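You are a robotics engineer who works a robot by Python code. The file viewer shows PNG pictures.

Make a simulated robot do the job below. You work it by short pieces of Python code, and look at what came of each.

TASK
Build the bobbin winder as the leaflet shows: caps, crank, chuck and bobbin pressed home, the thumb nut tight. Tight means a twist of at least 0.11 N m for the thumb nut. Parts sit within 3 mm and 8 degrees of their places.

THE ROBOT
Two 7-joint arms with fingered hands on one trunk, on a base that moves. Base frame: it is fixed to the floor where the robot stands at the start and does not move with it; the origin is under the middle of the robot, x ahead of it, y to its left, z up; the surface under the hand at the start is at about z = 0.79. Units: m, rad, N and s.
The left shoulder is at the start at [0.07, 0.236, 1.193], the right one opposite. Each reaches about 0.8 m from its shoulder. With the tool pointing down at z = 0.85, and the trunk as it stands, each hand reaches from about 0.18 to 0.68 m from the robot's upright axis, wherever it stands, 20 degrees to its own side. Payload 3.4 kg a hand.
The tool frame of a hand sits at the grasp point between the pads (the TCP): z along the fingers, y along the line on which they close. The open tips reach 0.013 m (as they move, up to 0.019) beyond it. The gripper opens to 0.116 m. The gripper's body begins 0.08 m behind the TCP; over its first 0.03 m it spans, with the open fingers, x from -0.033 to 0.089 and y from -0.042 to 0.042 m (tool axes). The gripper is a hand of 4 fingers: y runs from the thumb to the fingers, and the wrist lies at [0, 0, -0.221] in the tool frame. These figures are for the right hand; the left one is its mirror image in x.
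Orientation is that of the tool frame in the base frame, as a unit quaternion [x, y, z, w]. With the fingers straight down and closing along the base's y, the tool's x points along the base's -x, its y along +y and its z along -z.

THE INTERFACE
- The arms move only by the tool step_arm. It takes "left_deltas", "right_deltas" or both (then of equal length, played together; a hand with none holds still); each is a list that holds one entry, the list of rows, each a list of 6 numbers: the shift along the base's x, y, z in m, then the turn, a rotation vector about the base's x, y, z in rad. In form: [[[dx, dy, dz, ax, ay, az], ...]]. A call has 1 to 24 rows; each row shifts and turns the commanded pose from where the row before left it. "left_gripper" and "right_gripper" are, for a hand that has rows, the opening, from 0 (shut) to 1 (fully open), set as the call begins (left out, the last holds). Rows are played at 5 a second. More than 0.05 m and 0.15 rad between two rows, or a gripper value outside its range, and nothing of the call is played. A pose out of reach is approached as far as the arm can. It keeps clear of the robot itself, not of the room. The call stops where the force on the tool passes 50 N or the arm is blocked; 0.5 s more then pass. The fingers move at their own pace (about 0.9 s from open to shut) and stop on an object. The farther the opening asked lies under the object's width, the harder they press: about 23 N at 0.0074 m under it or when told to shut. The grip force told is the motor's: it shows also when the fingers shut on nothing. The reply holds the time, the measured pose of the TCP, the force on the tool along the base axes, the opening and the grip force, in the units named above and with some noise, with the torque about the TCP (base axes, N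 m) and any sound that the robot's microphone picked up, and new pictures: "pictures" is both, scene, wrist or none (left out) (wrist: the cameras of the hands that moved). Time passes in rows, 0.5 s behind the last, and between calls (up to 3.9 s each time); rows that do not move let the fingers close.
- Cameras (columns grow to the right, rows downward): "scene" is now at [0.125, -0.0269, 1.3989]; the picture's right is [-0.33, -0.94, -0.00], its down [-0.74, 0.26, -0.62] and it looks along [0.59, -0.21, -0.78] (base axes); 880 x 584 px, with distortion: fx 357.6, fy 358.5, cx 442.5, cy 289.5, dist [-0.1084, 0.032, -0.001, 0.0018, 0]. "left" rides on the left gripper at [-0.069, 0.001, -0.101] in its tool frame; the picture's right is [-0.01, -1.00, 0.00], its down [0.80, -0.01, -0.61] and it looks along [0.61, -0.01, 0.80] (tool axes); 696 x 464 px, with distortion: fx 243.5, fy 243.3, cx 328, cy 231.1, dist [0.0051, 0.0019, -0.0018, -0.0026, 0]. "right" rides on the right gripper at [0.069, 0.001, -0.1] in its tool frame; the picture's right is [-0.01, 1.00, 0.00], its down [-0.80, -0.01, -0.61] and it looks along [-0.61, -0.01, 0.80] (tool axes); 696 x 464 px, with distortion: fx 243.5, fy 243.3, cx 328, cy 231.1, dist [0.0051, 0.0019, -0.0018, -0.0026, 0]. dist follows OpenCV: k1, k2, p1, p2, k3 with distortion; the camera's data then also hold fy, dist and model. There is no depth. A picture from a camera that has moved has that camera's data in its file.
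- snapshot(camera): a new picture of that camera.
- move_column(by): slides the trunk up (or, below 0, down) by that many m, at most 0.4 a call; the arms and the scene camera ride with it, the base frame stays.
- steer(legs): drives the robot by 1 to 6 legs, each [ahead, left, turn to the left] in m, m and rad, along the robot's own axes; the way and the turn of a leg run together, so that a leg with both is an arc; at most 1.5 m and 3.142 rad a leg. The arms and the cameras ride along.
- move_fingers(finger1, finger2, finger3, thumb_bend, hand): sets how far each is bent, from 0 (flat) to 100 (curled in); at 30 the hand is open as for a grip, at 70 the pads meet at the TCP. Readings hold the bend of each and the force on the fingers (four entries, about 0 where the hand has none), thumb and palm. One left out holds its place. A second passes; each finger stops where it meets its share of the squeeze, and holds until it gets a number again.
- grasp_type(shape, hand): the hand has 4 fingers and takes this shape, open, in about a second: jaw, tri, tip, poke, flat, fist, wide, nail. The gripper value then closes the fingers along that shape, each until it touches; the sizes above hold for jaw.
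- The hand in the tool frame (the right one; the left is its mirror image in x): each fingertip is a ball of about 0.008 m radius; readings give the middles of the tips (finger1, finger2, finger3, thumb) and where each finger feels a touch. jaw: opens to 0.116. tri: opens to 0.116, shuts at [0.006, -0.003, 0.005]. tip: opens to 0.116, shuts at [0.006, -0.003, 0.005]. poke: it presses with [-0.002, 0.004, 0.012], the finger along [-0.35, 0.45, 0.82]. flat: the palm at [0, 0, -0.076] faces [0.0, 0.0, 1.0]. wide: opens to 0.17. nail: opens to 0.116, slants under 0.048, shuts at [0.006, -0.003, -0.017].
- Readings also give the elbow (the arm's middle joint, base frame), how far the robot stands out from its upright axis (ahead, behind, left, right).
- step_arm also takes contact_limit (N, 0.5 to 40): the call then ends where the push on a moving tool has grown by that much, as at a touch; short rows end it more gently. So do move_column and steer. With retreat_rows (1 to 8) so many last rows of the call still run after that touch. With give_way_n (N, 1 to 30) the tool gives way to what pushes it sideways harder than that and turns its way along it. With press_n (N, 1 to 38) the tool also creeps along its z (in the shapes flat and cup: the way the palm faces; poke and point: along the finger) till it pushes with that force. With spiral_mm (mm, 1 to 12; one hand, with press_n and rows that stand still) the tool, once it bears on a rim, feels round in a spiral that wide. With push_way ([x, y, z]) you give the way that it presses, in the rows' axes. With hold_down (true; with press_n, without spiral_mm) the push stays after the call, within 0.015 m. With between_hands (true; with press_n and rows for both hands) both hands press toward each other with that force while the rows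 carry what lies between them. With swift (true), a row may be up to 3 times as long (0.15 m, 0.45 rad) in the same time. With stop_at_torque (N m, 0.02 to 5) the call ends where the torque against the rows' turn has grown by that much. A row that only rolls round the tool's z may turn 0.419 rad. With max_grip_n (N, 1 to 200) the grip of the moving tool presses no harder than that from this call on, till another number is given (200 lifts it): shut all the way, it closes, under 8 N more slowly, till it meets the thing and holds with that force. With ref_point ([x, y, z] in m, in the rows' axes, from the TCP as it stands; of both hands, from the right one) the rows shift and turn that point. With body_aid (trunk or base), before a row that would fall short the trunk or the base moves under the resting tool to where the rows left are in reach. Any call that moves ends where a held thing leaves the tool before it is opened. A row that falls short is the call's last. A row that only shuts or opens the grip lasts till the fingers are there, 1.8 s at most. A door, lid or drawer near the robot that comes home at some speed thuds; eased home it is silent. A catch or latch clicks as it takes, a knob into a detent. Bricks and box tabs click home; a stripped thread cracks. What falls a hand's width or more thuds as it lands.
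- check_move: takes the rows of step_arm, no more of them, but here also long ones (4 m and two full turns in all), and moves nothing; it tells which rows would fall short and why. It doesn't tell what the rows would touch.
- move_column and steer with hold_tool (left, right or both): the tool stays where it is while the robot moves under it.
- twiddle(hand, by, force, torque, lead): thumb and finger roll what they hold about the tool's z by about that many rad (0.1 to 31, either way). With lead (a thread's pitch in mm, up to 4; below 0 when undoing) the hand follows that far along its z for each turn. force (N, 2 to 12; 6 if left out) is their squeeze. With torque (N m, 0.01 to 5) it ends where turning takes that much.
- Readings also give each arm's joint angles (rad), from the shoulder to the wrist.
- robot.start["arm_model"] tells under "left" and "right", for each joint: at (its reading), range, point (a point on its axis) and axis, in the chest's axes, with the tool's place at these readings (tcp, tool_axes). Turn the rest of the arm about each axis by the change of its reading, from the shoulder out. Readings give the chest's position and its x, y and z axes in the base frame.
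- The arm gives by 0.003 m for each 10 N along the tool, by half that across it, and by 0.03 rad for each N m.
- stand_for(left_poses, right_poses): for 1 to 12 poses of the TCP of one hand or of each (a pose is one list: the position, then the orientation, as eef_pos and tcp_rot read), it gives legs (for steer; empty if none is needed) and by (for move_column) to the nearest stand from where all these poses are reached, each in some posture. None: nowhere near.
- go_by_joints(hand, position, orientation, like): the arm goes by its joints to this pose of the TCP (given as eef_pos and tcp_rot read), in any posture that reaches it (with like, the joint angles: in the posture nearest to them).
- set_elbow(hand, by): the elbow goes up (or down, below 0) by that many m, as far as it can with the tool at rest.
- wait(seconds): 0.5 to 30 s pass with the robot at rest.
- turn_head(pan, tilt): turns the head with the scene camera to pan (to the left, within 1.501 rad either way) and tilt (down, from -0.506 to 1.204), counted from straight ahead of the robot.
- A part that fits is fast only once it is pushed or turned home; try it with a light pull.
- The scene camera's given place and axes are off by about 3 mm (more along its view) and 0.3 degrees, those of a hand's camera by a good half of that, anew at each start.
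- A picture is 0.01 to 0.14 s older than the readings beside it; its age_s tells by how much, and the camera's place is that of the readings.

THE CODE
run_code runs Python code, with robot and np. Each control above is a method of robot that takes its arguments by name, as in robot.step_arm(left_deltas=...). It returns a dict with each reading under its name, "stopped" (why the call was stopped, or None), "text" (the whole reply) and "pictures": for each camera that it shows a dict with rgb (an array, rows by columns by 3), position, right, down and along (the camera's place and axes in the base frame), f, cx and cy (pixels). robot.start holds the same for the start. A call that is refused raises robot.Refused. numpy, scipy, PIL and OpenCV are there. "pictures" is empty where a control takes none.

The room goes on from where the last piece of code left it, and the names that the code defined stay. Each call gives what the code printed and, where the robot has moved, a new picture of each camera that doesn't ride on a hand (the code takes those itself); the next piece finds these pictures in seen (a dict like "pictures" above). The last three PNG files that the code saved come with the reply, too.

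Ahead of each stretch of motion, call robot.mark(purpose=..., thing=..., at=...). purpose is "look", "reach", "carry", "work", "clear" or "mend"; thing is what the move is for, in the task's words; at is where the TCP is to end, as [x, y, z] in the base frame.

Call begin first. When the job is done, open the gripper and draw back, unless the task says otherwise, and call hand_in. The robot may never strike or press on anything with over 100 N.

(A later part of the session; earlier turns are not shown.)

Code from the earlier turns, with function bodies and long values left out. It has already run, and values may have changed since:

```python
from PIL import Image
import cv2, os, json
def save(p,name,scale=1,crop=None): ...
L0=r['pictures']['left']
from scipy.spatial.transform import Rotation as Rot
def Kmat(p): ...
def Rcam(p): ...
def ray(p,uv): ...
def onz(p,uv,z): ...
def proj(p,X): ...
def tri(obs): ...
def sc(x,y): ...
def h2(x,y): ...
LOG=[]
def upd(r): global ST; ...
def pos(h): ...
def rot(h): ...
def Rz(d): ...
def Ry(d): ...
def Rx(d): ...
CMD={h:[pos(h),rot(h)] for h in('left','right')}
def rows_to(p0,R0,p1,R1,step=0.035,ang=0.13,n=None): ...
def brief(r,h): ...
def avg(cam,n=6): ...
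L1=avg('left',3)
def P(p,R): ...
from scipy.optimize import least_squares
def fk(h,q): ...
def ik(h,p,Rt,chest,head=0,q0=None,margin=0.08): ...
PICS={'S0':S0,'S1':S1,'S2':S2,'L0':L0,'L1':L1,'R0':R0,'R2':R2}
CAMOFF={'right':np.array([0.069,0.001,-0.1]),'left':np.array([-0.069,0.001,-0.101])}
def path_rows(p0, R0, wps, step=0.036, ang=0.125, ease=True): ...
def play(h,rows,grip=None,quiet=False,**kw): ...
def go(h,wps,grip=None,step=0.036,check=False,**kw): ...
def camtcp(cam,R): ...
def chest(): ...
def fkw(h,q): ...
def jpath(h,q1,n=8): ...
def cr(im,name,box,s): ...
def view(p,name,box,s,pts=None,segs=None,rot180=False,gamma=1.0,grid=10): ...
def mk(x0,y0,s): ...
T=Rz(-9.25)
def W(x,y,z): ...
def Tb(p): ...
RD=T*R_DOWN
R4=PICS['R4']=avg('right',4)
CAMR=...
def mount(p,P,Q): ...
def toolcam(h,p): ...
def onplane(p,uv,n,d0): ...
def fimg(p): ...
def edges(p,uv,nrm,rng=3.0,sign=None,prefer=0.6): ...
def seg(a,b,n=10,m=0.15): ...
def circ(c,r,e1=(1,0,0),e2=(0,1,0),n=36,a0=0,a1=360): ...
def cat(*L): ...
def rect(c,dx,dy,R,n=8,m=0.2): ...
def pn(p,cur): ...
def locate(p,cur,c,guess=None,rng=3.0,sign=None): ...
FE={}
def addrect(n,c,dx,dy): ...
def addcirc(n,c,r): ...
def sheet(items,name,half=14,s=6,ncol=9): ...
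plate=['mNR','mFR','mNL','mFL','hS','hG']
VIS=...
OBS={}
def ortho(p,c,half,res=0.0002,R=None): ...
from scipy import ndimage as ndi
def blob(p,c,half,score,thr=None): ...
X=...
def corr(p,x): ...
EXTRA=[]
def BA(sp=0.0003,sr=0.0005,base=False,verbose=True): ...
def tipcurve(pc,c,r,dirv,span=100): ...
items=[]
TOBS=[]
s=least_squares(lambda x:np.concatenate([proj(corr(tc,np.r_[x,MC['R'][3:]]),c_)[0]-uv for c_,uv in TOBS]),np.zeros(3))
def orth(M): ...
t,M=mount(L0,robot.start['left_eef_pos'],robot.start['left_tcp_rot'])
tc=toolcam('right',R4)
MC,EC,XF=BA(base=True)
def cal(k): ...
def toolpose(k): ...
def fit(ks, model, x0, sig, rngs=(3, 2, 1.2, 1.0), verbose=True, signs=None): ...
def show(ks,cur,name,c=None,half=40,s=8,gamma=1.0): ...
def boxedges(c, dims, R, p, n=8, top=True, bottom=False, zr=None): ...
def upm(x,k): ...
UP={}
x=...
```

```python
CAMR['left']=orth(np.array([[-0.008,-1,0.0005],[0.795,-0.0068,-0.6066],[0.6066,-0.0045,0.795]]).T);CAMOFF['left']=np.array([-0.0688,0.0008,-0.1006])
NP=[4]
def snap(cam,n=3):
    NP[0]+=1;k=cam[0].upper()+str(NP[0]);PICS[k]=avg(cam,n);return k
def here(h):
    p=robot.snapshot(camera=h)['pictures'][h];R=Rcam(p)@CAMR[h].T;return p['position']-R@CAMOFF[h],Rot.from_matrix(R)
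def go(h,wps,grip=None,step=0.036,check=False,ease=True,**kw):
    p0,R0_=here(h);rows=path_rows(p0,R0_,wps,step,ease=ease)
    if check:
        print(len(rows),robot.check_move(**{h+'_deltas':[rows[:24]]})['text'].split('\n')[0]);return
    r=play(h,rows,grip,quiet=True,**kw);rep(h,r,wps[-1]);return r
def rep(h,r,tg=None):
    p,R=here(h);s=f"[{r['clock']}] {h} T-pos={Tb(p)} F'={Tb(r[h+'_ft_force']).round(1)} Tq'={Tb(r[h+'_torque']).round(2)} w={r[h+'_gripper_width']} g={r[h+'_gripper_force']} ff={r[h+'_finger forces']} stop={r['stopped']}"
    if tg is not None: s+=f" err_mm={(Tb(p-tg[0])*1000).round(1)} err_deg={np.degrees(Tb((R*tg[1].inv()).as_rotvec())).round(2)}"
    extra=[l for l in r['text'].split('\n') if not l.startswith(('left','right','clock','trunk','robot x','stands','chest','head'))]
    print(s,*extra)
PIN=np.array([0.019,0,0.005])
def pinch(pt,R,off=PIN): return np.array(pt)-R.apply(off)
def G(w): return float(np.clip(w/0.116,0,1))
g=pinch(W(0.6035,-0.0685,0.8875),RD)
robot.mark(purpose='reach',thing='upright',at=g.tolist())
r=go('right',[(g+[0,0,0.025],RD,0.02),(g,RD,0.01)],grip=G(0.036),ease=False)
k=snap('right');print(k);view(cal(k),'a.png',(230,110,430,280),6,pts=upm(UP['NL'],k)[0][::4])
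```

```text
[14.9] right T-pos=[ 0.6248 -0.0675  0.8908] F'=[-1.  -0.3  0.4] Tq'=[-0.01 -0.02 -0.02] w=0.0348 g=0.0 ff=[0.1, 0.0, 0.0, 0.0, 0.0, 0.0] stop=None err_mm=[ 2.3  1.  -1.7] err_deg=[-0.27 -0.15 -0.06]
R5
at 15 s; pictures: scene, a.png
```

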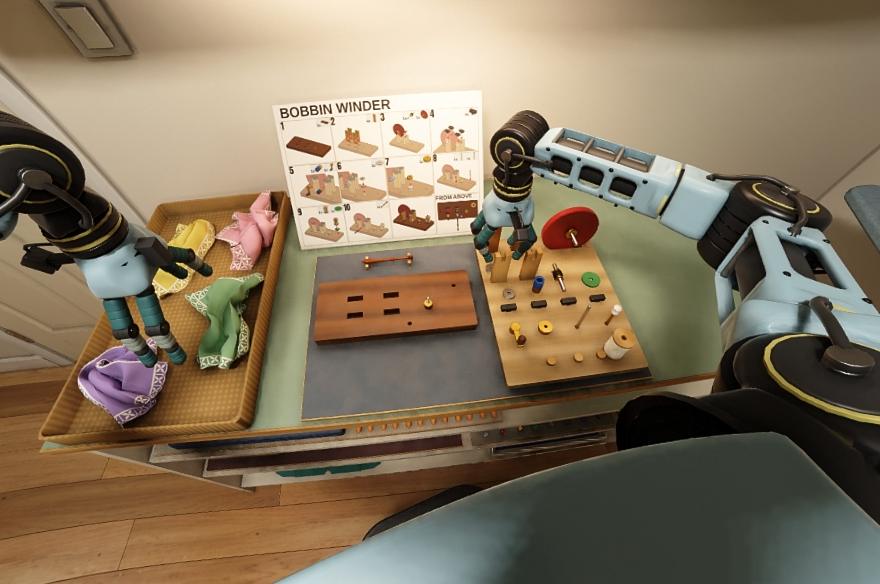

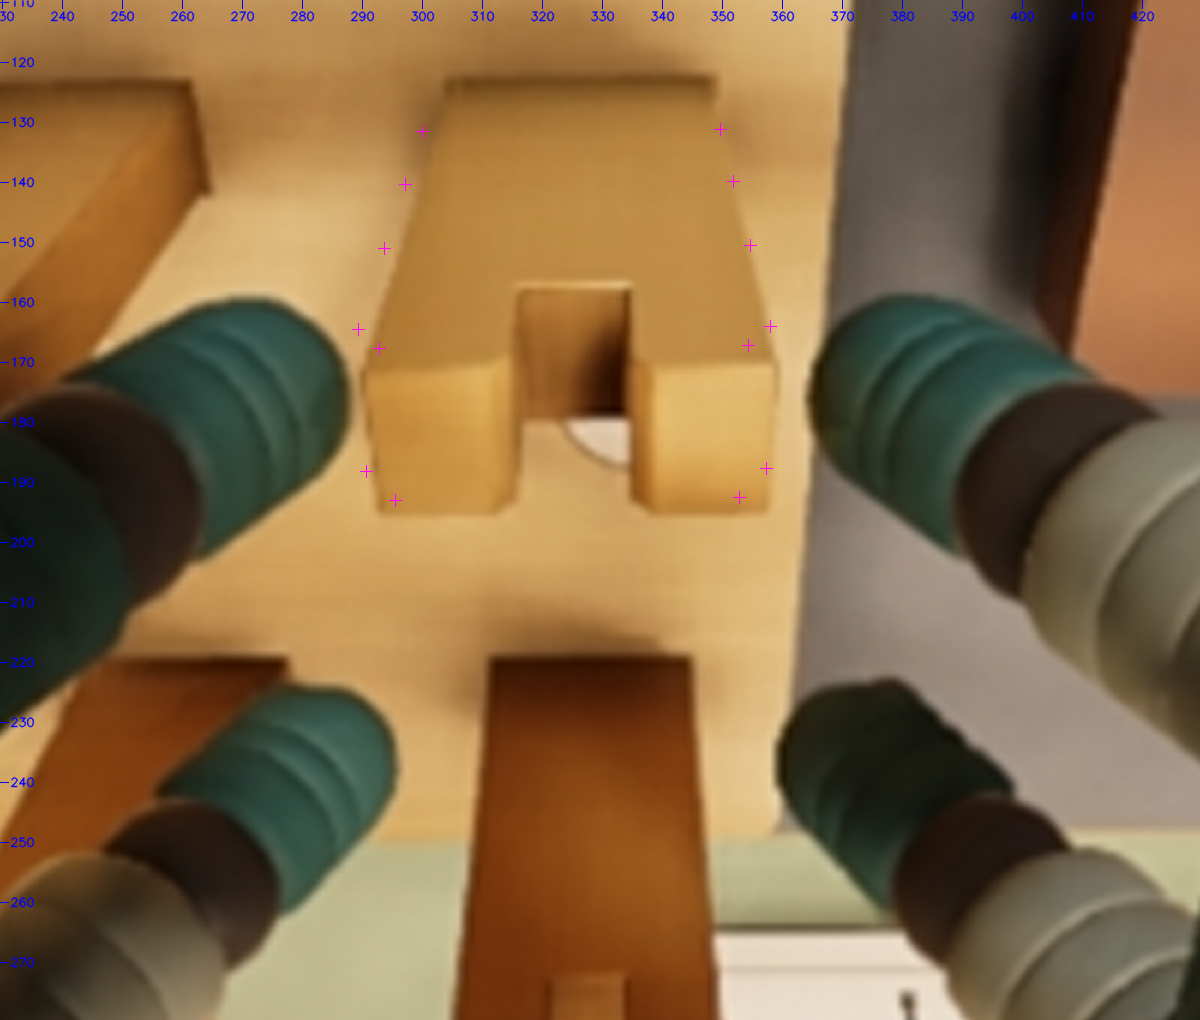

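```python
print(PICS['R5']['_poss'],PICS['R5']['age_s'])
k=snap('right');print(k,PICS[k]['_poss'],PICS[k]['age_s']);p,R=toolpose(k);print(Tb(p),Tb(p-g)*1000,np.degrees(Tb((R*RD.inv()).as_rotvec())))
print(Tb(pos('right')))
for kk in('R5',k):
    x=fit([kk],upm,UP['NL'],[.003,.003,.0001,.02,.001,.001,.0005,.0005],rngs=(5,3,1.5,1));print(x)
print(PICS['R4']['_poss'])
```

```text
[[ 0.5379 -0.1546  0.9906]
 [ 0.5379 -0.1546  0.9906]
 [ 0.5379 -0.1546  0.9906]] 0.04
R6 [[ 0.5379 -0.1546  0.9906]
 [ 0.5379 -0.1546  0.9906]
 [ 0.5379 -0.1546  0.9906]] 0.04
[ 0.6248 -0.0675  0.8908] [ 2.3092  1.0324 -1.7196] [-0.2719 -0.1457 -0.0559]
[ 0.623  -0.0677  0.8899]
med res px 0.18320000000000003 n 56
[ 0.6051 -0.0681  0.8955  0.0044 -0.0038 -0.0006  0.0117  0.0295]
med res px 0.188 n 56
[ 0.6051 -0.0681  0.8955  0.0038 -0.004  -0.0009  0.0117  0.0295]
[[ 0.5189 -0.1512  1.0513]
 [ 0.5189 -0.1512  1.0513]
 [ 0.5189 -0.1512  1.0513]
 [ 0.5189 -0.1512  1.0513]]
at 15 s; pictures: none, as the robot has not moved
```

```python
for i in range(4):
    r=upd(robot.wait(seconds=0.5))
    k=snap('right',1);p,R=toolpose(k);pl,Rl=here('left')
    x=fit([k],upm,UP['NL'],[.003,.003,.0001,.02,.001,.001,.0005,.0005],rngs=(5,3,1.5,1),verbose=False)
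    print(r['clock'],'read',Tb(pos('right')),np.degrees(Tb((rot('right')*RD.inv()).as_rotvec())).round(2),'cam',Tb(p),np.degrees(Tb((R*RD.inv()).as_rotvec())).round(2),'upr',x[:2],'| L',pos('left'),pl,r['chest position'])
```

```text
15.4 read [ 0.623  -0.0676  0.8899] [-0.23 -0.02 -0.04] cam [ 0.6248 -0.0674  0.8908] [-0.25 -0.18 -0.06] upr [ 0.605 -0.068] | L [0.5167 0.3307 1.0188] [0.5163 0.3305 1.019 ] [0.0773, 0.0785, 1.1914]
15.9 read [ 0.623  -0.0677  0.89  ] [-0.23 -0.02 -0.04] cam [ 0.6248 -0.0674  0.8909] [-0.25 -0.19 -0.07] upr [ 0.6051 -0.068 ] | L [0.5166 0.3307 1.0188] [0.5162 0.3305 1.019 ] [0.0773, 0.0785, 1.1914]
16.4 read [ 0.623  -0.0676  0.89  ] [-0.23 -0.02 -0.04] cam [ 0.6248 -0.0674  0.8909] [-0.25 -0.19 -0.07] upr [ 0.605 -0.068] | L [0.5166 0.3307 1.0188] [0.5162 0.3305 1.019 ] [0.0773, 0.0785, 1.1914]
16.9 read [ 0.623  -0.0676  0.89  ] [-0.23 -0.02 -0.04] cam [ 0.6248 -0.0674  0.8909] [-0.25 -0.19 -0.07] upr [ 0.6051 -0.068 ] | L [0.5166 0.3307 1.0188] [0.5162 0.3305 1.019 ] [0.0773, 0.0785, 1.1914]
at 17 s; pictures: scene
```

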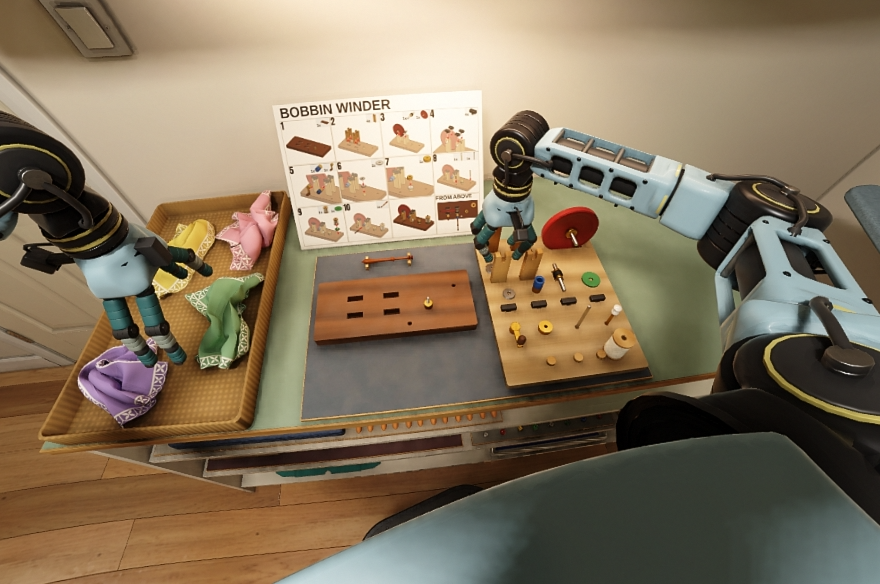

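```python
def obsfeat(k,fs,rng=4.0):
    p=cal(k);out={}
    for n in fs:
        c_=XF.get(n,FE[n]['c'])
        if n[:3]=='cap': X,ar=blob(p,c_,(0.014,0.024),lambda a:-a[...,0]);uv=proj(p,X)[0]
        elif n=='felt': X,ar=blob(p,c_,0.027,lambda a:(a[...,1]-a[...,0])/(a[...,1]+a[...,0]+20));uv=proj(p,X)[0]
        else: uv,res,gr=locate(p,FE[n]['f'](c_),c_,rng=rng)
        if uv is not None: out[n]=uv
    return out
def pnp(k,ob,sp=0.001,sr=0.002,verbose=True):
    s6=np.r_[[sp]*3,[sr]*3]
    def f(z):
        q=corr(PICS[k],MC[k[0]]+z*s6);e=np.concatenate([(proj(q,XF[n])[0]-uv)/0.35 for n,uv in ob.items()])
        return np.r_[e/np.sqrt(np.sqrt(1+e*e/4)),z]
    s=least_squares(f,np.zeros(6));EC[k]=s.x*s6
    if verbose: print(k,'pnp shift T-frame mm',(Tb(Rcam(PICS[k])@EC[k][:3])*1000).round(2),'deg',np.degrees(Tb(Rcam(PICS[k])@EC[k][3:])).round(2),{n:(proj(cal(k),XF[n])[0]-uv).round(1).tolist() for n,uv in ob.items()})
def toolpose(k):
    h={'R':'right','L':'left'}[k[0]];p=corr(PICS[k],EC.get(k,np.zeros(6)));R=Rcam(p)@CAMR[h].T;return p['position']-R@CAMOFF[h],Rot.from_matrix(R)
view(cal('R5'),'a.png',(0,0,696,300),2.2,pts=list(XF.values()),grid=50)
ob=obsfeat('R5',['washer','felt','hS']);pnp('R5',ob);print(Tb(toolpose('R5')[0]))
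x=fit(['R5'],upm,UP['NL'],[.003,.003,.0001,.02,.001,.001,.0005,.0005],rngs=(5,3,1.5,1));print(x)
```

```text
R5 pnp shift T-frame mm [-2.24 -0.14  1.92] deg [-0.16  0.08 -0.29] {'washer': [0.7, 0.9], 'felt': [-0.4, -0.4], 'hS': [-0.1, -0.2]}
[ 0.6224 -0.0682  0.8926]
med res px 0.1988 n 55
[ 0.6036 -0.0688  0.8955  0.     -0.0029 -0.0026  0.0119  0.0301]
at 17 s; pictures: a.png
```

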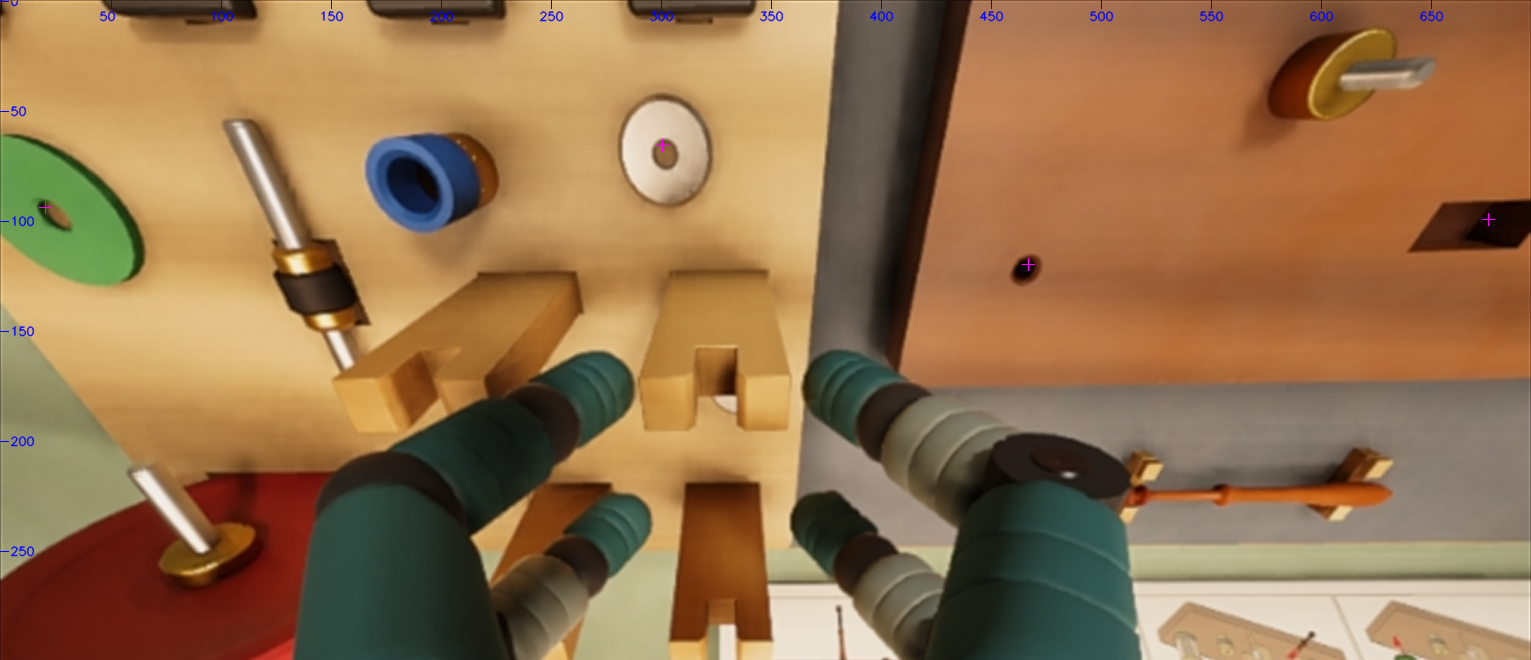

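```python
CMD['right']=[g.copy(),RD];CMD['left']=[np.array([0.5165,0.3307,1.0189]),rot('left')]
KCMD={'R5':(g.copy(),RD),'R4':(toolpose('R4'))}
HIST=[]
def rep(h,r,tg=None):
    p,R=here(h);c,Rc=CMD[h];HIST.append((h,c.copy(),Rc,pos(h),rot(h),p,R))
    s=f"[{r['clock']}] {h} cmd={Tb(c)} read-cmd={(Tb(pos(h)-c)*1000).round(1)} cam-cmd={(Tb(p-c)*1000).round(1)} rot={np.degrees(Tb((R*Rc.inv()).as_rotvec())).round(1)} F'={Tb(r[h+'_ft_force']).round(1)} Tq'={Tb(r[h+'_torque']).round(2)} w={r[h+'_gripper_width']} g={r[h+'_gripper_force']} ff={r[h+'_finger forces']} stop={r['stopped']}"
    extra=[l for l in r['text'].split('\n') if not l.startswith(('left','right','clock','trunk','robot x','stands','chest','head'))]
    print(s,*extra)
def resync(h):
    p,R=here(h);CMD[h]=[(p+pos(h))/2,Rot.from_rotvec(0.5*(R*rot(h).inv()).as_rotvec())*rot(h)]
def go(h,wps,grip=None,step=0.036,check=False,ease=True,pre=0,post=0,**kw):
    rows=[[0.]*6]*pre+path_rows(*CMD[h],wps,step,ease=ease)+[[0.]*6]*post
    if check:
        print(len(rows),robot.check_move(**{h+'_deltas':[rows[:24]]})['text'].split('\n')[0]);return
    r=play(h,rows,grip,quiet=True,**kw)
    if wps: CMD[h]=[np.array(wps[-1][0],float),wps[-1][1]]
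    rep(h,r)
    if r['stopped'] or 'press_n' in kw or 'give_way_n' in kw: resync(h)
    return r
def snap(cam,n=3):
    NP[0]+=1;k=cam[0].upper()+str(NP[0]);PICS[k]=avg(cam,n)
    if cam!='scene':
        KCMD[k]=(CMD[cam][0].copy(),CMD[cam][1]);PICS[k]['_read']=(pos(cam),rot(cam))
    return k
def ec_from(k,P,R):
    h={'R':'right','L':'left'}[k[0]];p=PICS[k];Rc=Rcam(p)
    return np.r_[Rc.T@(P+R.apply(CAMOFF[h])-p['position']),Rot.from_matrix(Rc.T@R.as_matrix()@CAMR[h]).as_rotvec()]
robot.mark(purpose='reach',thing='upright',at=g.tolist())
r=go('right',[],grip=G(0.021),pre=1);print(r['right_fingertips'])
k1=snap('right')
robot.mark(purpose='carry',thing='upright',at=(g+[0,0,0.05]).tolist())
r=go('right',[(g+[0,0,0.024],RD,0.008),(g+[0,0,0.05],RD,0.014)],ease=False)
k2=snap('right');k3=snap('scene');print(k1,k2,k3)
Image.fromarray(np.hstack([view(PICS[k],None,(260,90,400,270),5) for k in(k1,k2)])).save('a.png')
view(PICS[k3],'b.png',(460,190,570,300),9)
```

```text
[18.1] right cmd=[ 0.6225 -0.0685  0.8925] read-cmd=[ 0.4  0.8 -2.6] cam-cmd=[ 2.2  1.2 -1.7] rot=[-0.2 -0.2 -0.1] F'=[0.1 0.3 0.1] Tq'=[0.04 0.01 0.  ] w=0.0233 g=10.3 ff=[12.0, 0.0, 0.0, 0.0, 11.7, 0.0] stop=None
[[0.0189, 0.0214, 0.0053], [-0.0192, 0.0055, 0.0004], [-0.0187, -0.0061, -0.0001], [0.0196, -0.0195, 0.0036]]
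[20.0] right cmd=[ 0.6225 -0.0685  0.9425] read-cmd=[ 2.   1.6 -1. ] cam-cmd=[ 1.8  0.4 -0.1] rot=[ 0.   0.5 -0.2] F'=[-0.9  0.7 -0.3] Tq'=[-0.01  0.01 -0.01] w=0.0228 g=4.7 ff=[5.3, 0.1, 0.0, 0.0, 5.4, 0.0] stop=None
R11 R12 S13
at 20 s; pictures: scene, a.png, b.png
```

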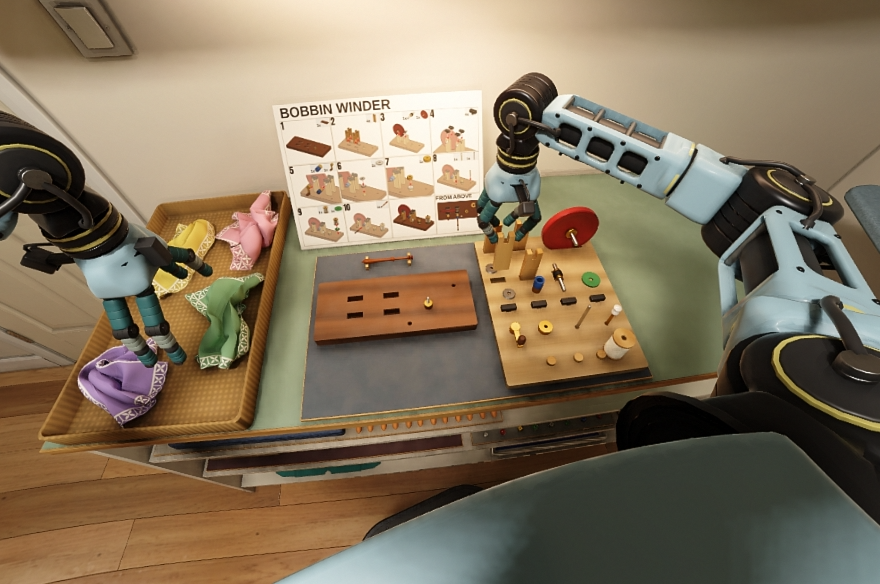

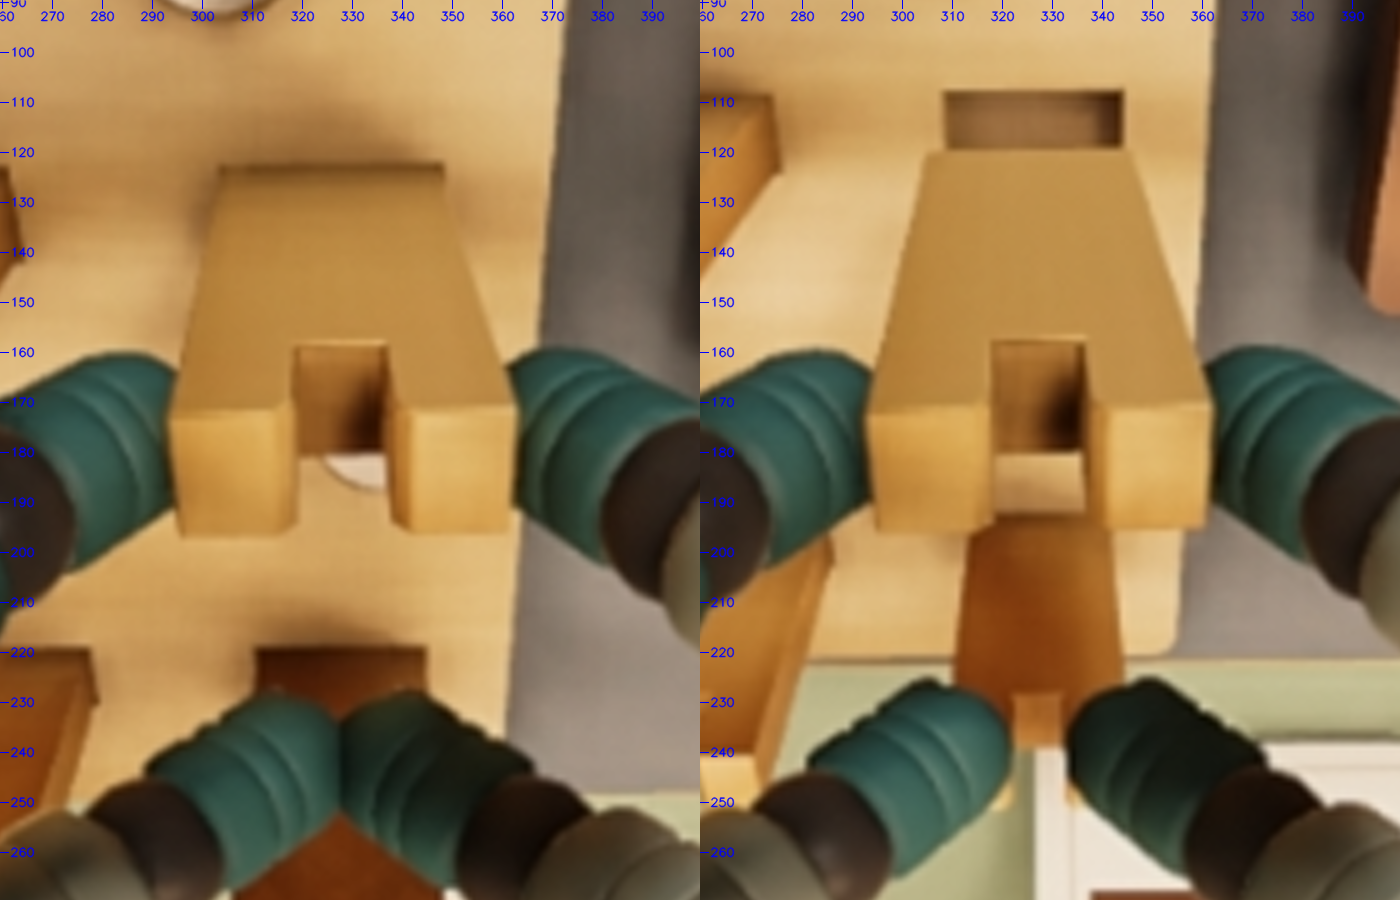

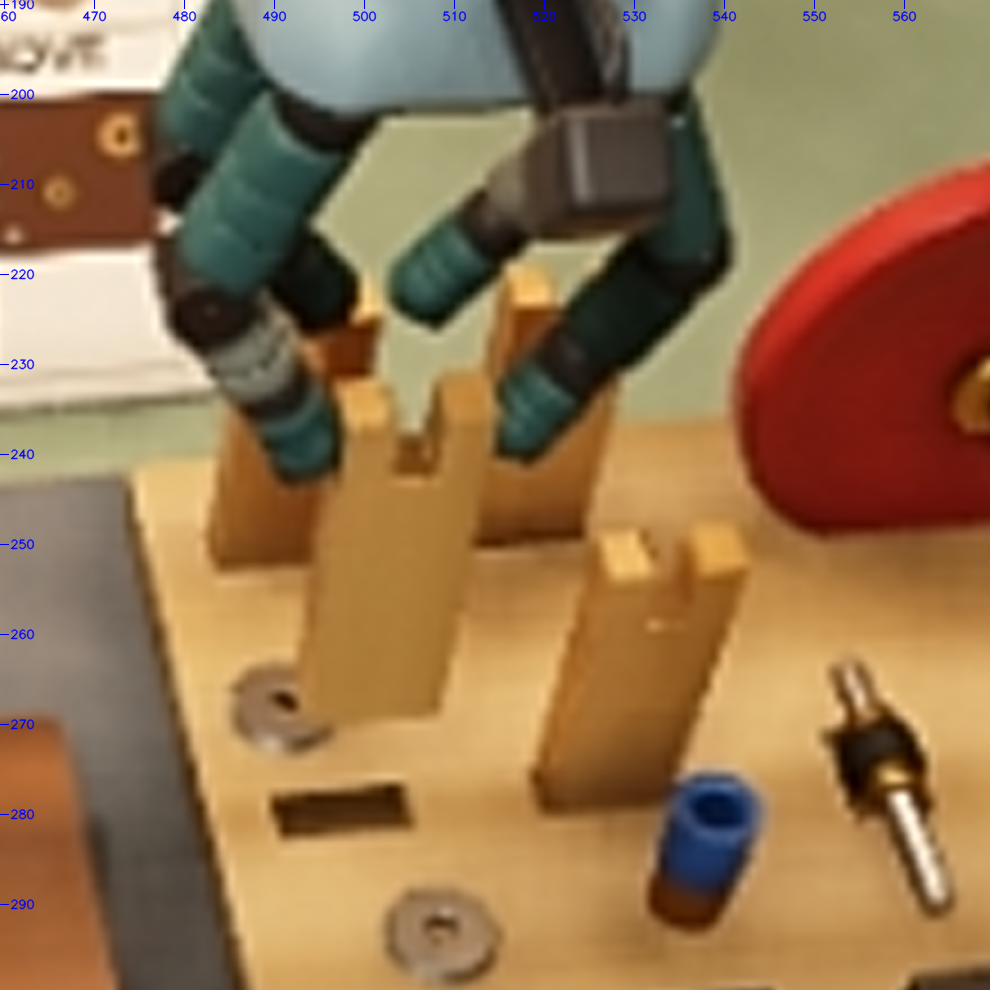

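```python
ob=obsfeat('R12',['washer','felt','hS','mNR','mFR','mFL','cap1','cap2','cap3','cap4']);pnp('R12',ob);P_,R_=toolpose('R12');print(Tb(P_),np.degrees(Tb((R_*RD.inv()).as_rotvec())))
ob=obsfeat('S13',['felt','hS','hG','mNR','mFR','mFL','mNL','cap1','cap2','cap3','cap4']);pnp('S13',ob)
def upm2(x,k):
    R=T*Rot.from_euler('ZYX',x[3:6]);return boxedges(W(*x[:3]),(x[6],x[7],x[8]),R,cal(k),bottom=True,zr=(-0.022,-x[8]+0.004))
x=fit(['R12','S13'],upm2,[0.6036,-0.0672,0.9455,0,0,-0.01,0.012,0.03,0.095],[.003,.003,.002,.02,.02,.02,.0002,.0002,.01],rngs=(4,3,2,1.2,1));print(x)
show(['R12','S13'],lambda k:upm2(x,k),'a.png',half={'R':48,'S':30},s=8)
```

```text
R12 pnp shift T-frame mm [ 1.66  0.61 -1.32] deg [-0.09 -0.08  0.54] {'washer': [-0.5, -4.0], 'felt': [-4.6, -5.8], 'hS': [0.0, -1.9], 'mNR': [0.8, -0.9], 'mFR': [0.0, -0.4], 'mFL': [-0.6, 0.2], 'cap1': [0.1, 5.9], 'cap2': [0.5, 4.7], 'cap3': [0.3, 3.1], 'cap4': [-0.2, 2.0]}
[ 0.6261 -0.067   0.9412] [-0.07    0.3911  0.376 ]
S13 pnp shift T-frame mm [ 0.02 -0.   -0.04] deg [ 0.02 -0.01 -0.  ] {'felt': [-0.1, 0.0], 'hS': [0.3, -1.6], 'hG': [-0.1, 0.0], 'mNR': [-0.0, 0.1], 'mFR': [-0.0, 0.0], 'mFL': [0.0, -0.0], 'mNL': [-0.0, 0.1], 'cap1': [0.0, 0.0], 'cap2': [0.1, 0.1], 'cap3': [-0.0, -0.0], 'cap4': [-0.1, 0.0]}
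med res px 0.16920000000000002 n 126
[ 0.6019 -0.0665  0.9494 -0.0054  0.0122 -0.0248  0.0132  0.0254  0.0899]
at 20 s; pictures: a.png
```

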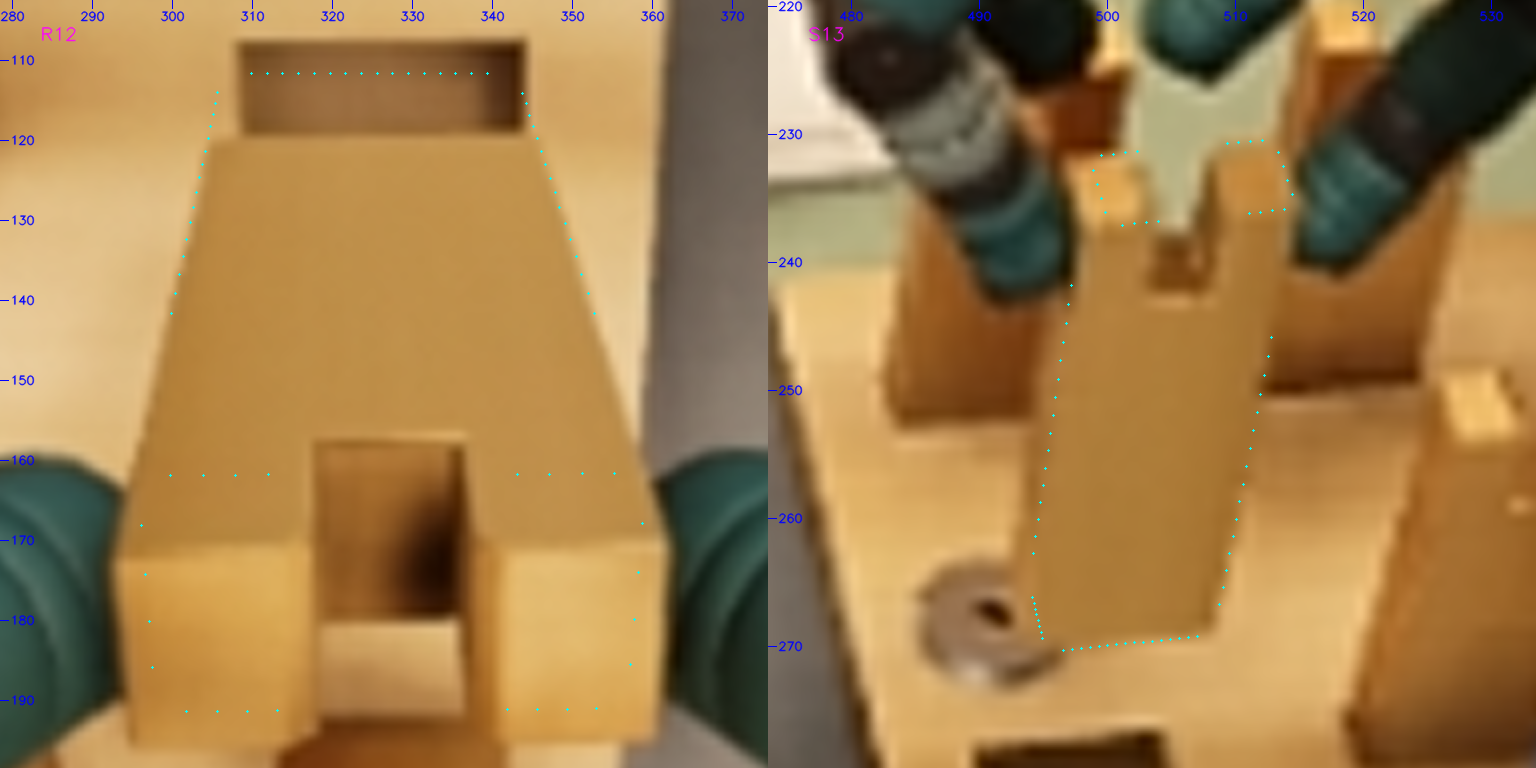

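```python
def rob(z,c=1.0): return z/np.sqrt(np.sqrt(1+(z/c)**2))
def fit(ks,model,x0,sig,rngs=(3,2,1.2,1.0),verbose=True,sd=False):
    x0=np.array(x0,float);sig=np.array(sig,float);z=np.zeros(len(x0));Ps={k:cal(k) for k in ks}
    for rg in rngs:
        D=[]
        for k in ks:
            cur=model(x0+z*sig,k);uv,n=pn(Ps[k],cur);off,st=edges(Ps[k],uv,n,rg);D.append((k,uv+off[:,None]*n,n,st>0))
        def f(z): return np.concatenate([0.5*rob((((proj(Ps[k],model(x0+z*sig,k)[0])-tg)*n).sum(1)/0.35)[ok]) for k,tg,n,ok in D]+[z])
        s=least_squares(f,z);z=s.x
    if verbose: print('med res px',round(float(np.median(np.abs(s.fun[:-len(z)])))*0.7,2),'n',len(s.fun)-len(z), 'sd',(np.sqrt(np.diag(np.linalg.inv(s.jac.T@s.jac)))*sig*1000).round(2) if sd else '')
    return x0+z*sig
EC['R12']=ec_from('R12',*KCMD['R12'])
view(cal('R12'),'a.png',(0,0,696,260),2.2,pts=list(XF.values()),grid=50)
ob=obsfeat('R12',['washer','felt','hS','mNR','mFR','mFL']);print({n:(proj(cal('R12'),XF[n])[0]-uv).round(1) for n,uv in ob.items()})
pnp('R12',ob);P_,R_=toolpose('R12');print(Tb(P_),np.degrees(Tb((R_*RD.inv()).as_rotvec())))
```

```text
{'washer': array([1.1, 0.5]), 'felt': array([0.7, 0. ]), 'hS': array([0.2, 0.8]), 'mNR': array([-1. ,  1.8]), 'mFR': array([-1.2,  1.3]), 'mFL': array([-2.3,  1.3])}
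R12 pnp shift T-frame mm [-0.27  0.49 -0.75] deg [-0.13  0.02  0.03] {'washer': [0.3, -0.1], 'felt': [-0.1, 0.1], 'hS': [0.1, 0.1], 'mNR': [0.0, -0.0], 'mFR': [-0.0, 0.1], 'mFL': [-0.1, -0.2]}
[ 0.624  -0.0678  0.9417] [-0.1081  0.4899 -0.1324]
at 20 s; pictures: a.png
```

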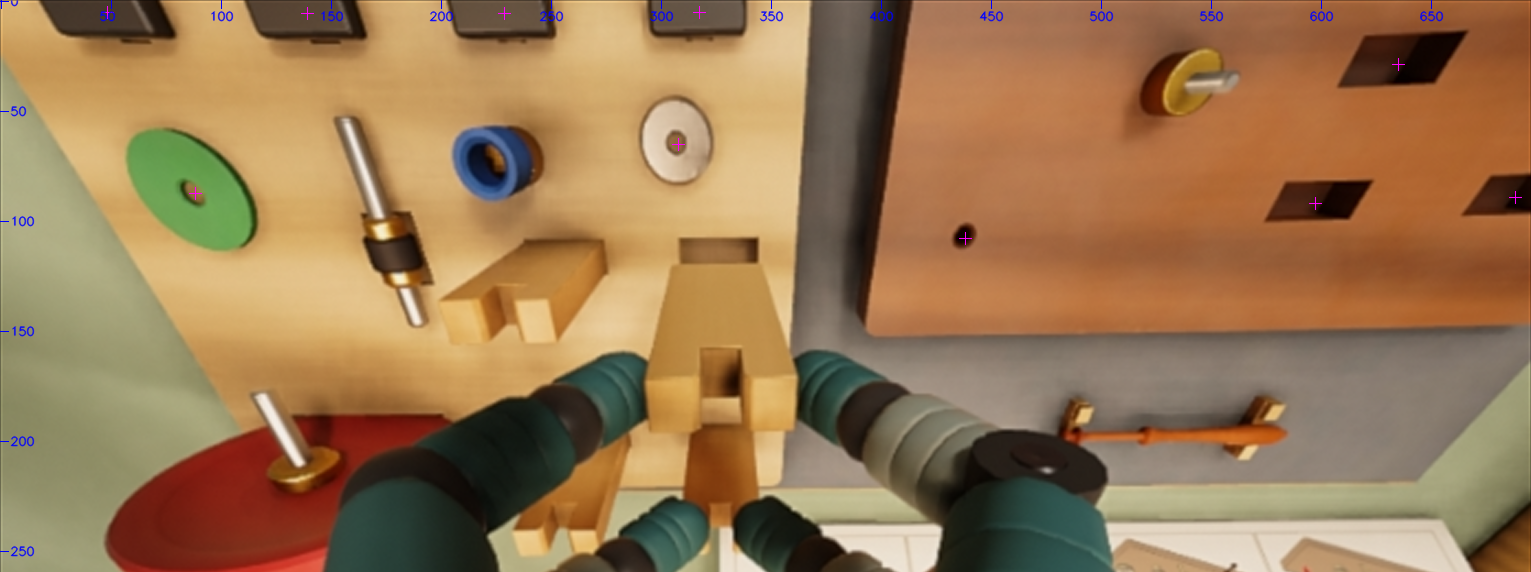

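```python
x=fit(['R12','S13'],upm2,[0.605,-0.0672,0.9447,0,0.005,-0.01,0.012,0.03,0.09],[.002,.002,.002,.02,.02,.02,.0002,.0002,.01],rngs=(4,3,2,1.2,1),sd=True);print(x)
show(['R12','S13'],lambda k:upm2(x,k),'a.png',half={'R':48,'S':30},s=8)
Ru=T*Rot.from_euler('ZYX',x[3:6]);print('top in tool',R_.inv().apply(W(*x[:3])-P_),'rot',np.degrees((RD*R_.inv()*Ru*T.inv()).as_rotvec()))
```

```text
med res px 0.16 n 149 sd [0.34 0.12 0.65 8.58 4.5  2.57 0.15 0.14 1.05]
[ 0.6054 -0.0672  0.945   0.0035  0.012  -0.02    0.012   0.0299  0.0914]
top in tool [ 0.0186  0.0006 -0.0032] rot [-0.9935  0.3608  0.3381]
at 20 s; pictures: a.png
```

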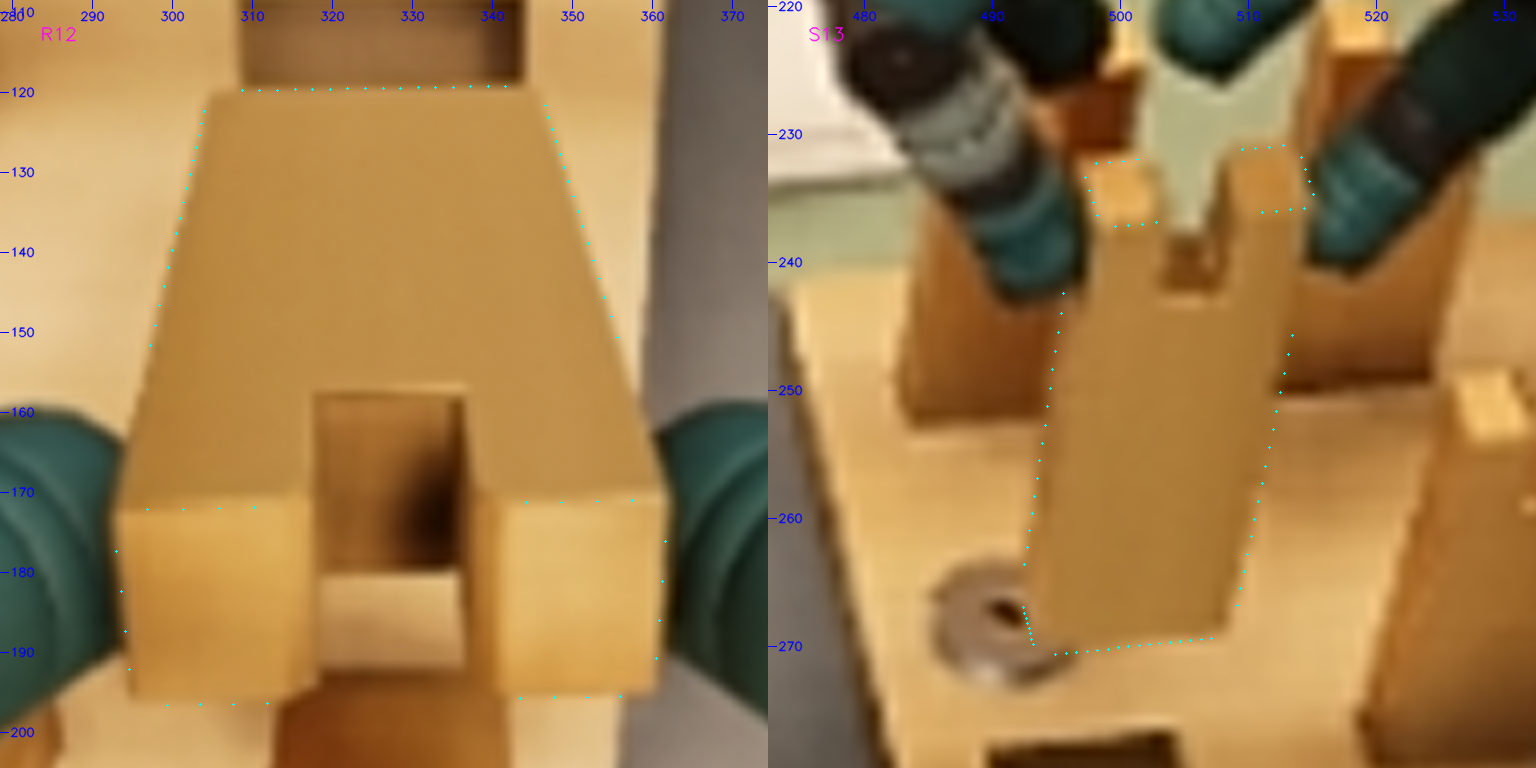

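```python
TP=T*Rz(0.25)
def inhand(Pt,Rt,Po,Ro): return Rt.inv().apply(Po-Pt),Rt.inv()*Ro
def toolfor(ih,Po,Ro):
    Rt=Ro*ih[1].inv();return np.array(Po)-Rt.apply(ih[0]),Rt
IH=inhand(P_,R_,W(*x[:3]),Ru)
ZP=0.8225
m=XF['mNL'].copy();tp,tR=toolfor(IH,[m[0],m[1],ZP+0.0914+0.009],TP)
p0=CMD['right'][0]
wps=[(p0+W(-0.008,0.03,0.014),RD),(tp+W(0.008,-0.04,0.033),tR),(tp+[0,0,0.014],tR),(tp,tR,0.008)]
go('right',wps,check=True)
robot.mark(purpose='carry',thing='upright',at=tp.tolist())
r=go('right',wps,grip=0)
kr,kl,ks=snap('right'),snap('left'),snap('scene');print(kr,kl,ks)
view(cal(kr),'a.png',(0,0,696,260),2.2,pts=list(XF.values()),grid=50)
Image.fromarray(np.hstack([view(cal(kl),None,(340,200,440,330),7,pts=list(XF.values())),view(cal(ks),None,(315,220,415,350),7,pts=list(XF.values()))])).save('b.png')
```

```text
12 every row is in reach
[23.6] right cmd=[0.5673 0.2159 0.9198] read-cmd=[ 0.7 -0.4 -0.9] cam-cmd=[1.6 0.5 0. ] rot=[0.  0.3 0.3] F'=[-0.2  0.9 -0.2] Tq'=[0.01 0.   0.01] w=0.0211 g=22.8 ff=[22.6, 0.0, 0.0, 0.1, 22.6, 0.1] stop=None
R14 L15 S16
at 24 s; pictures: scene, a.png, b.png
```

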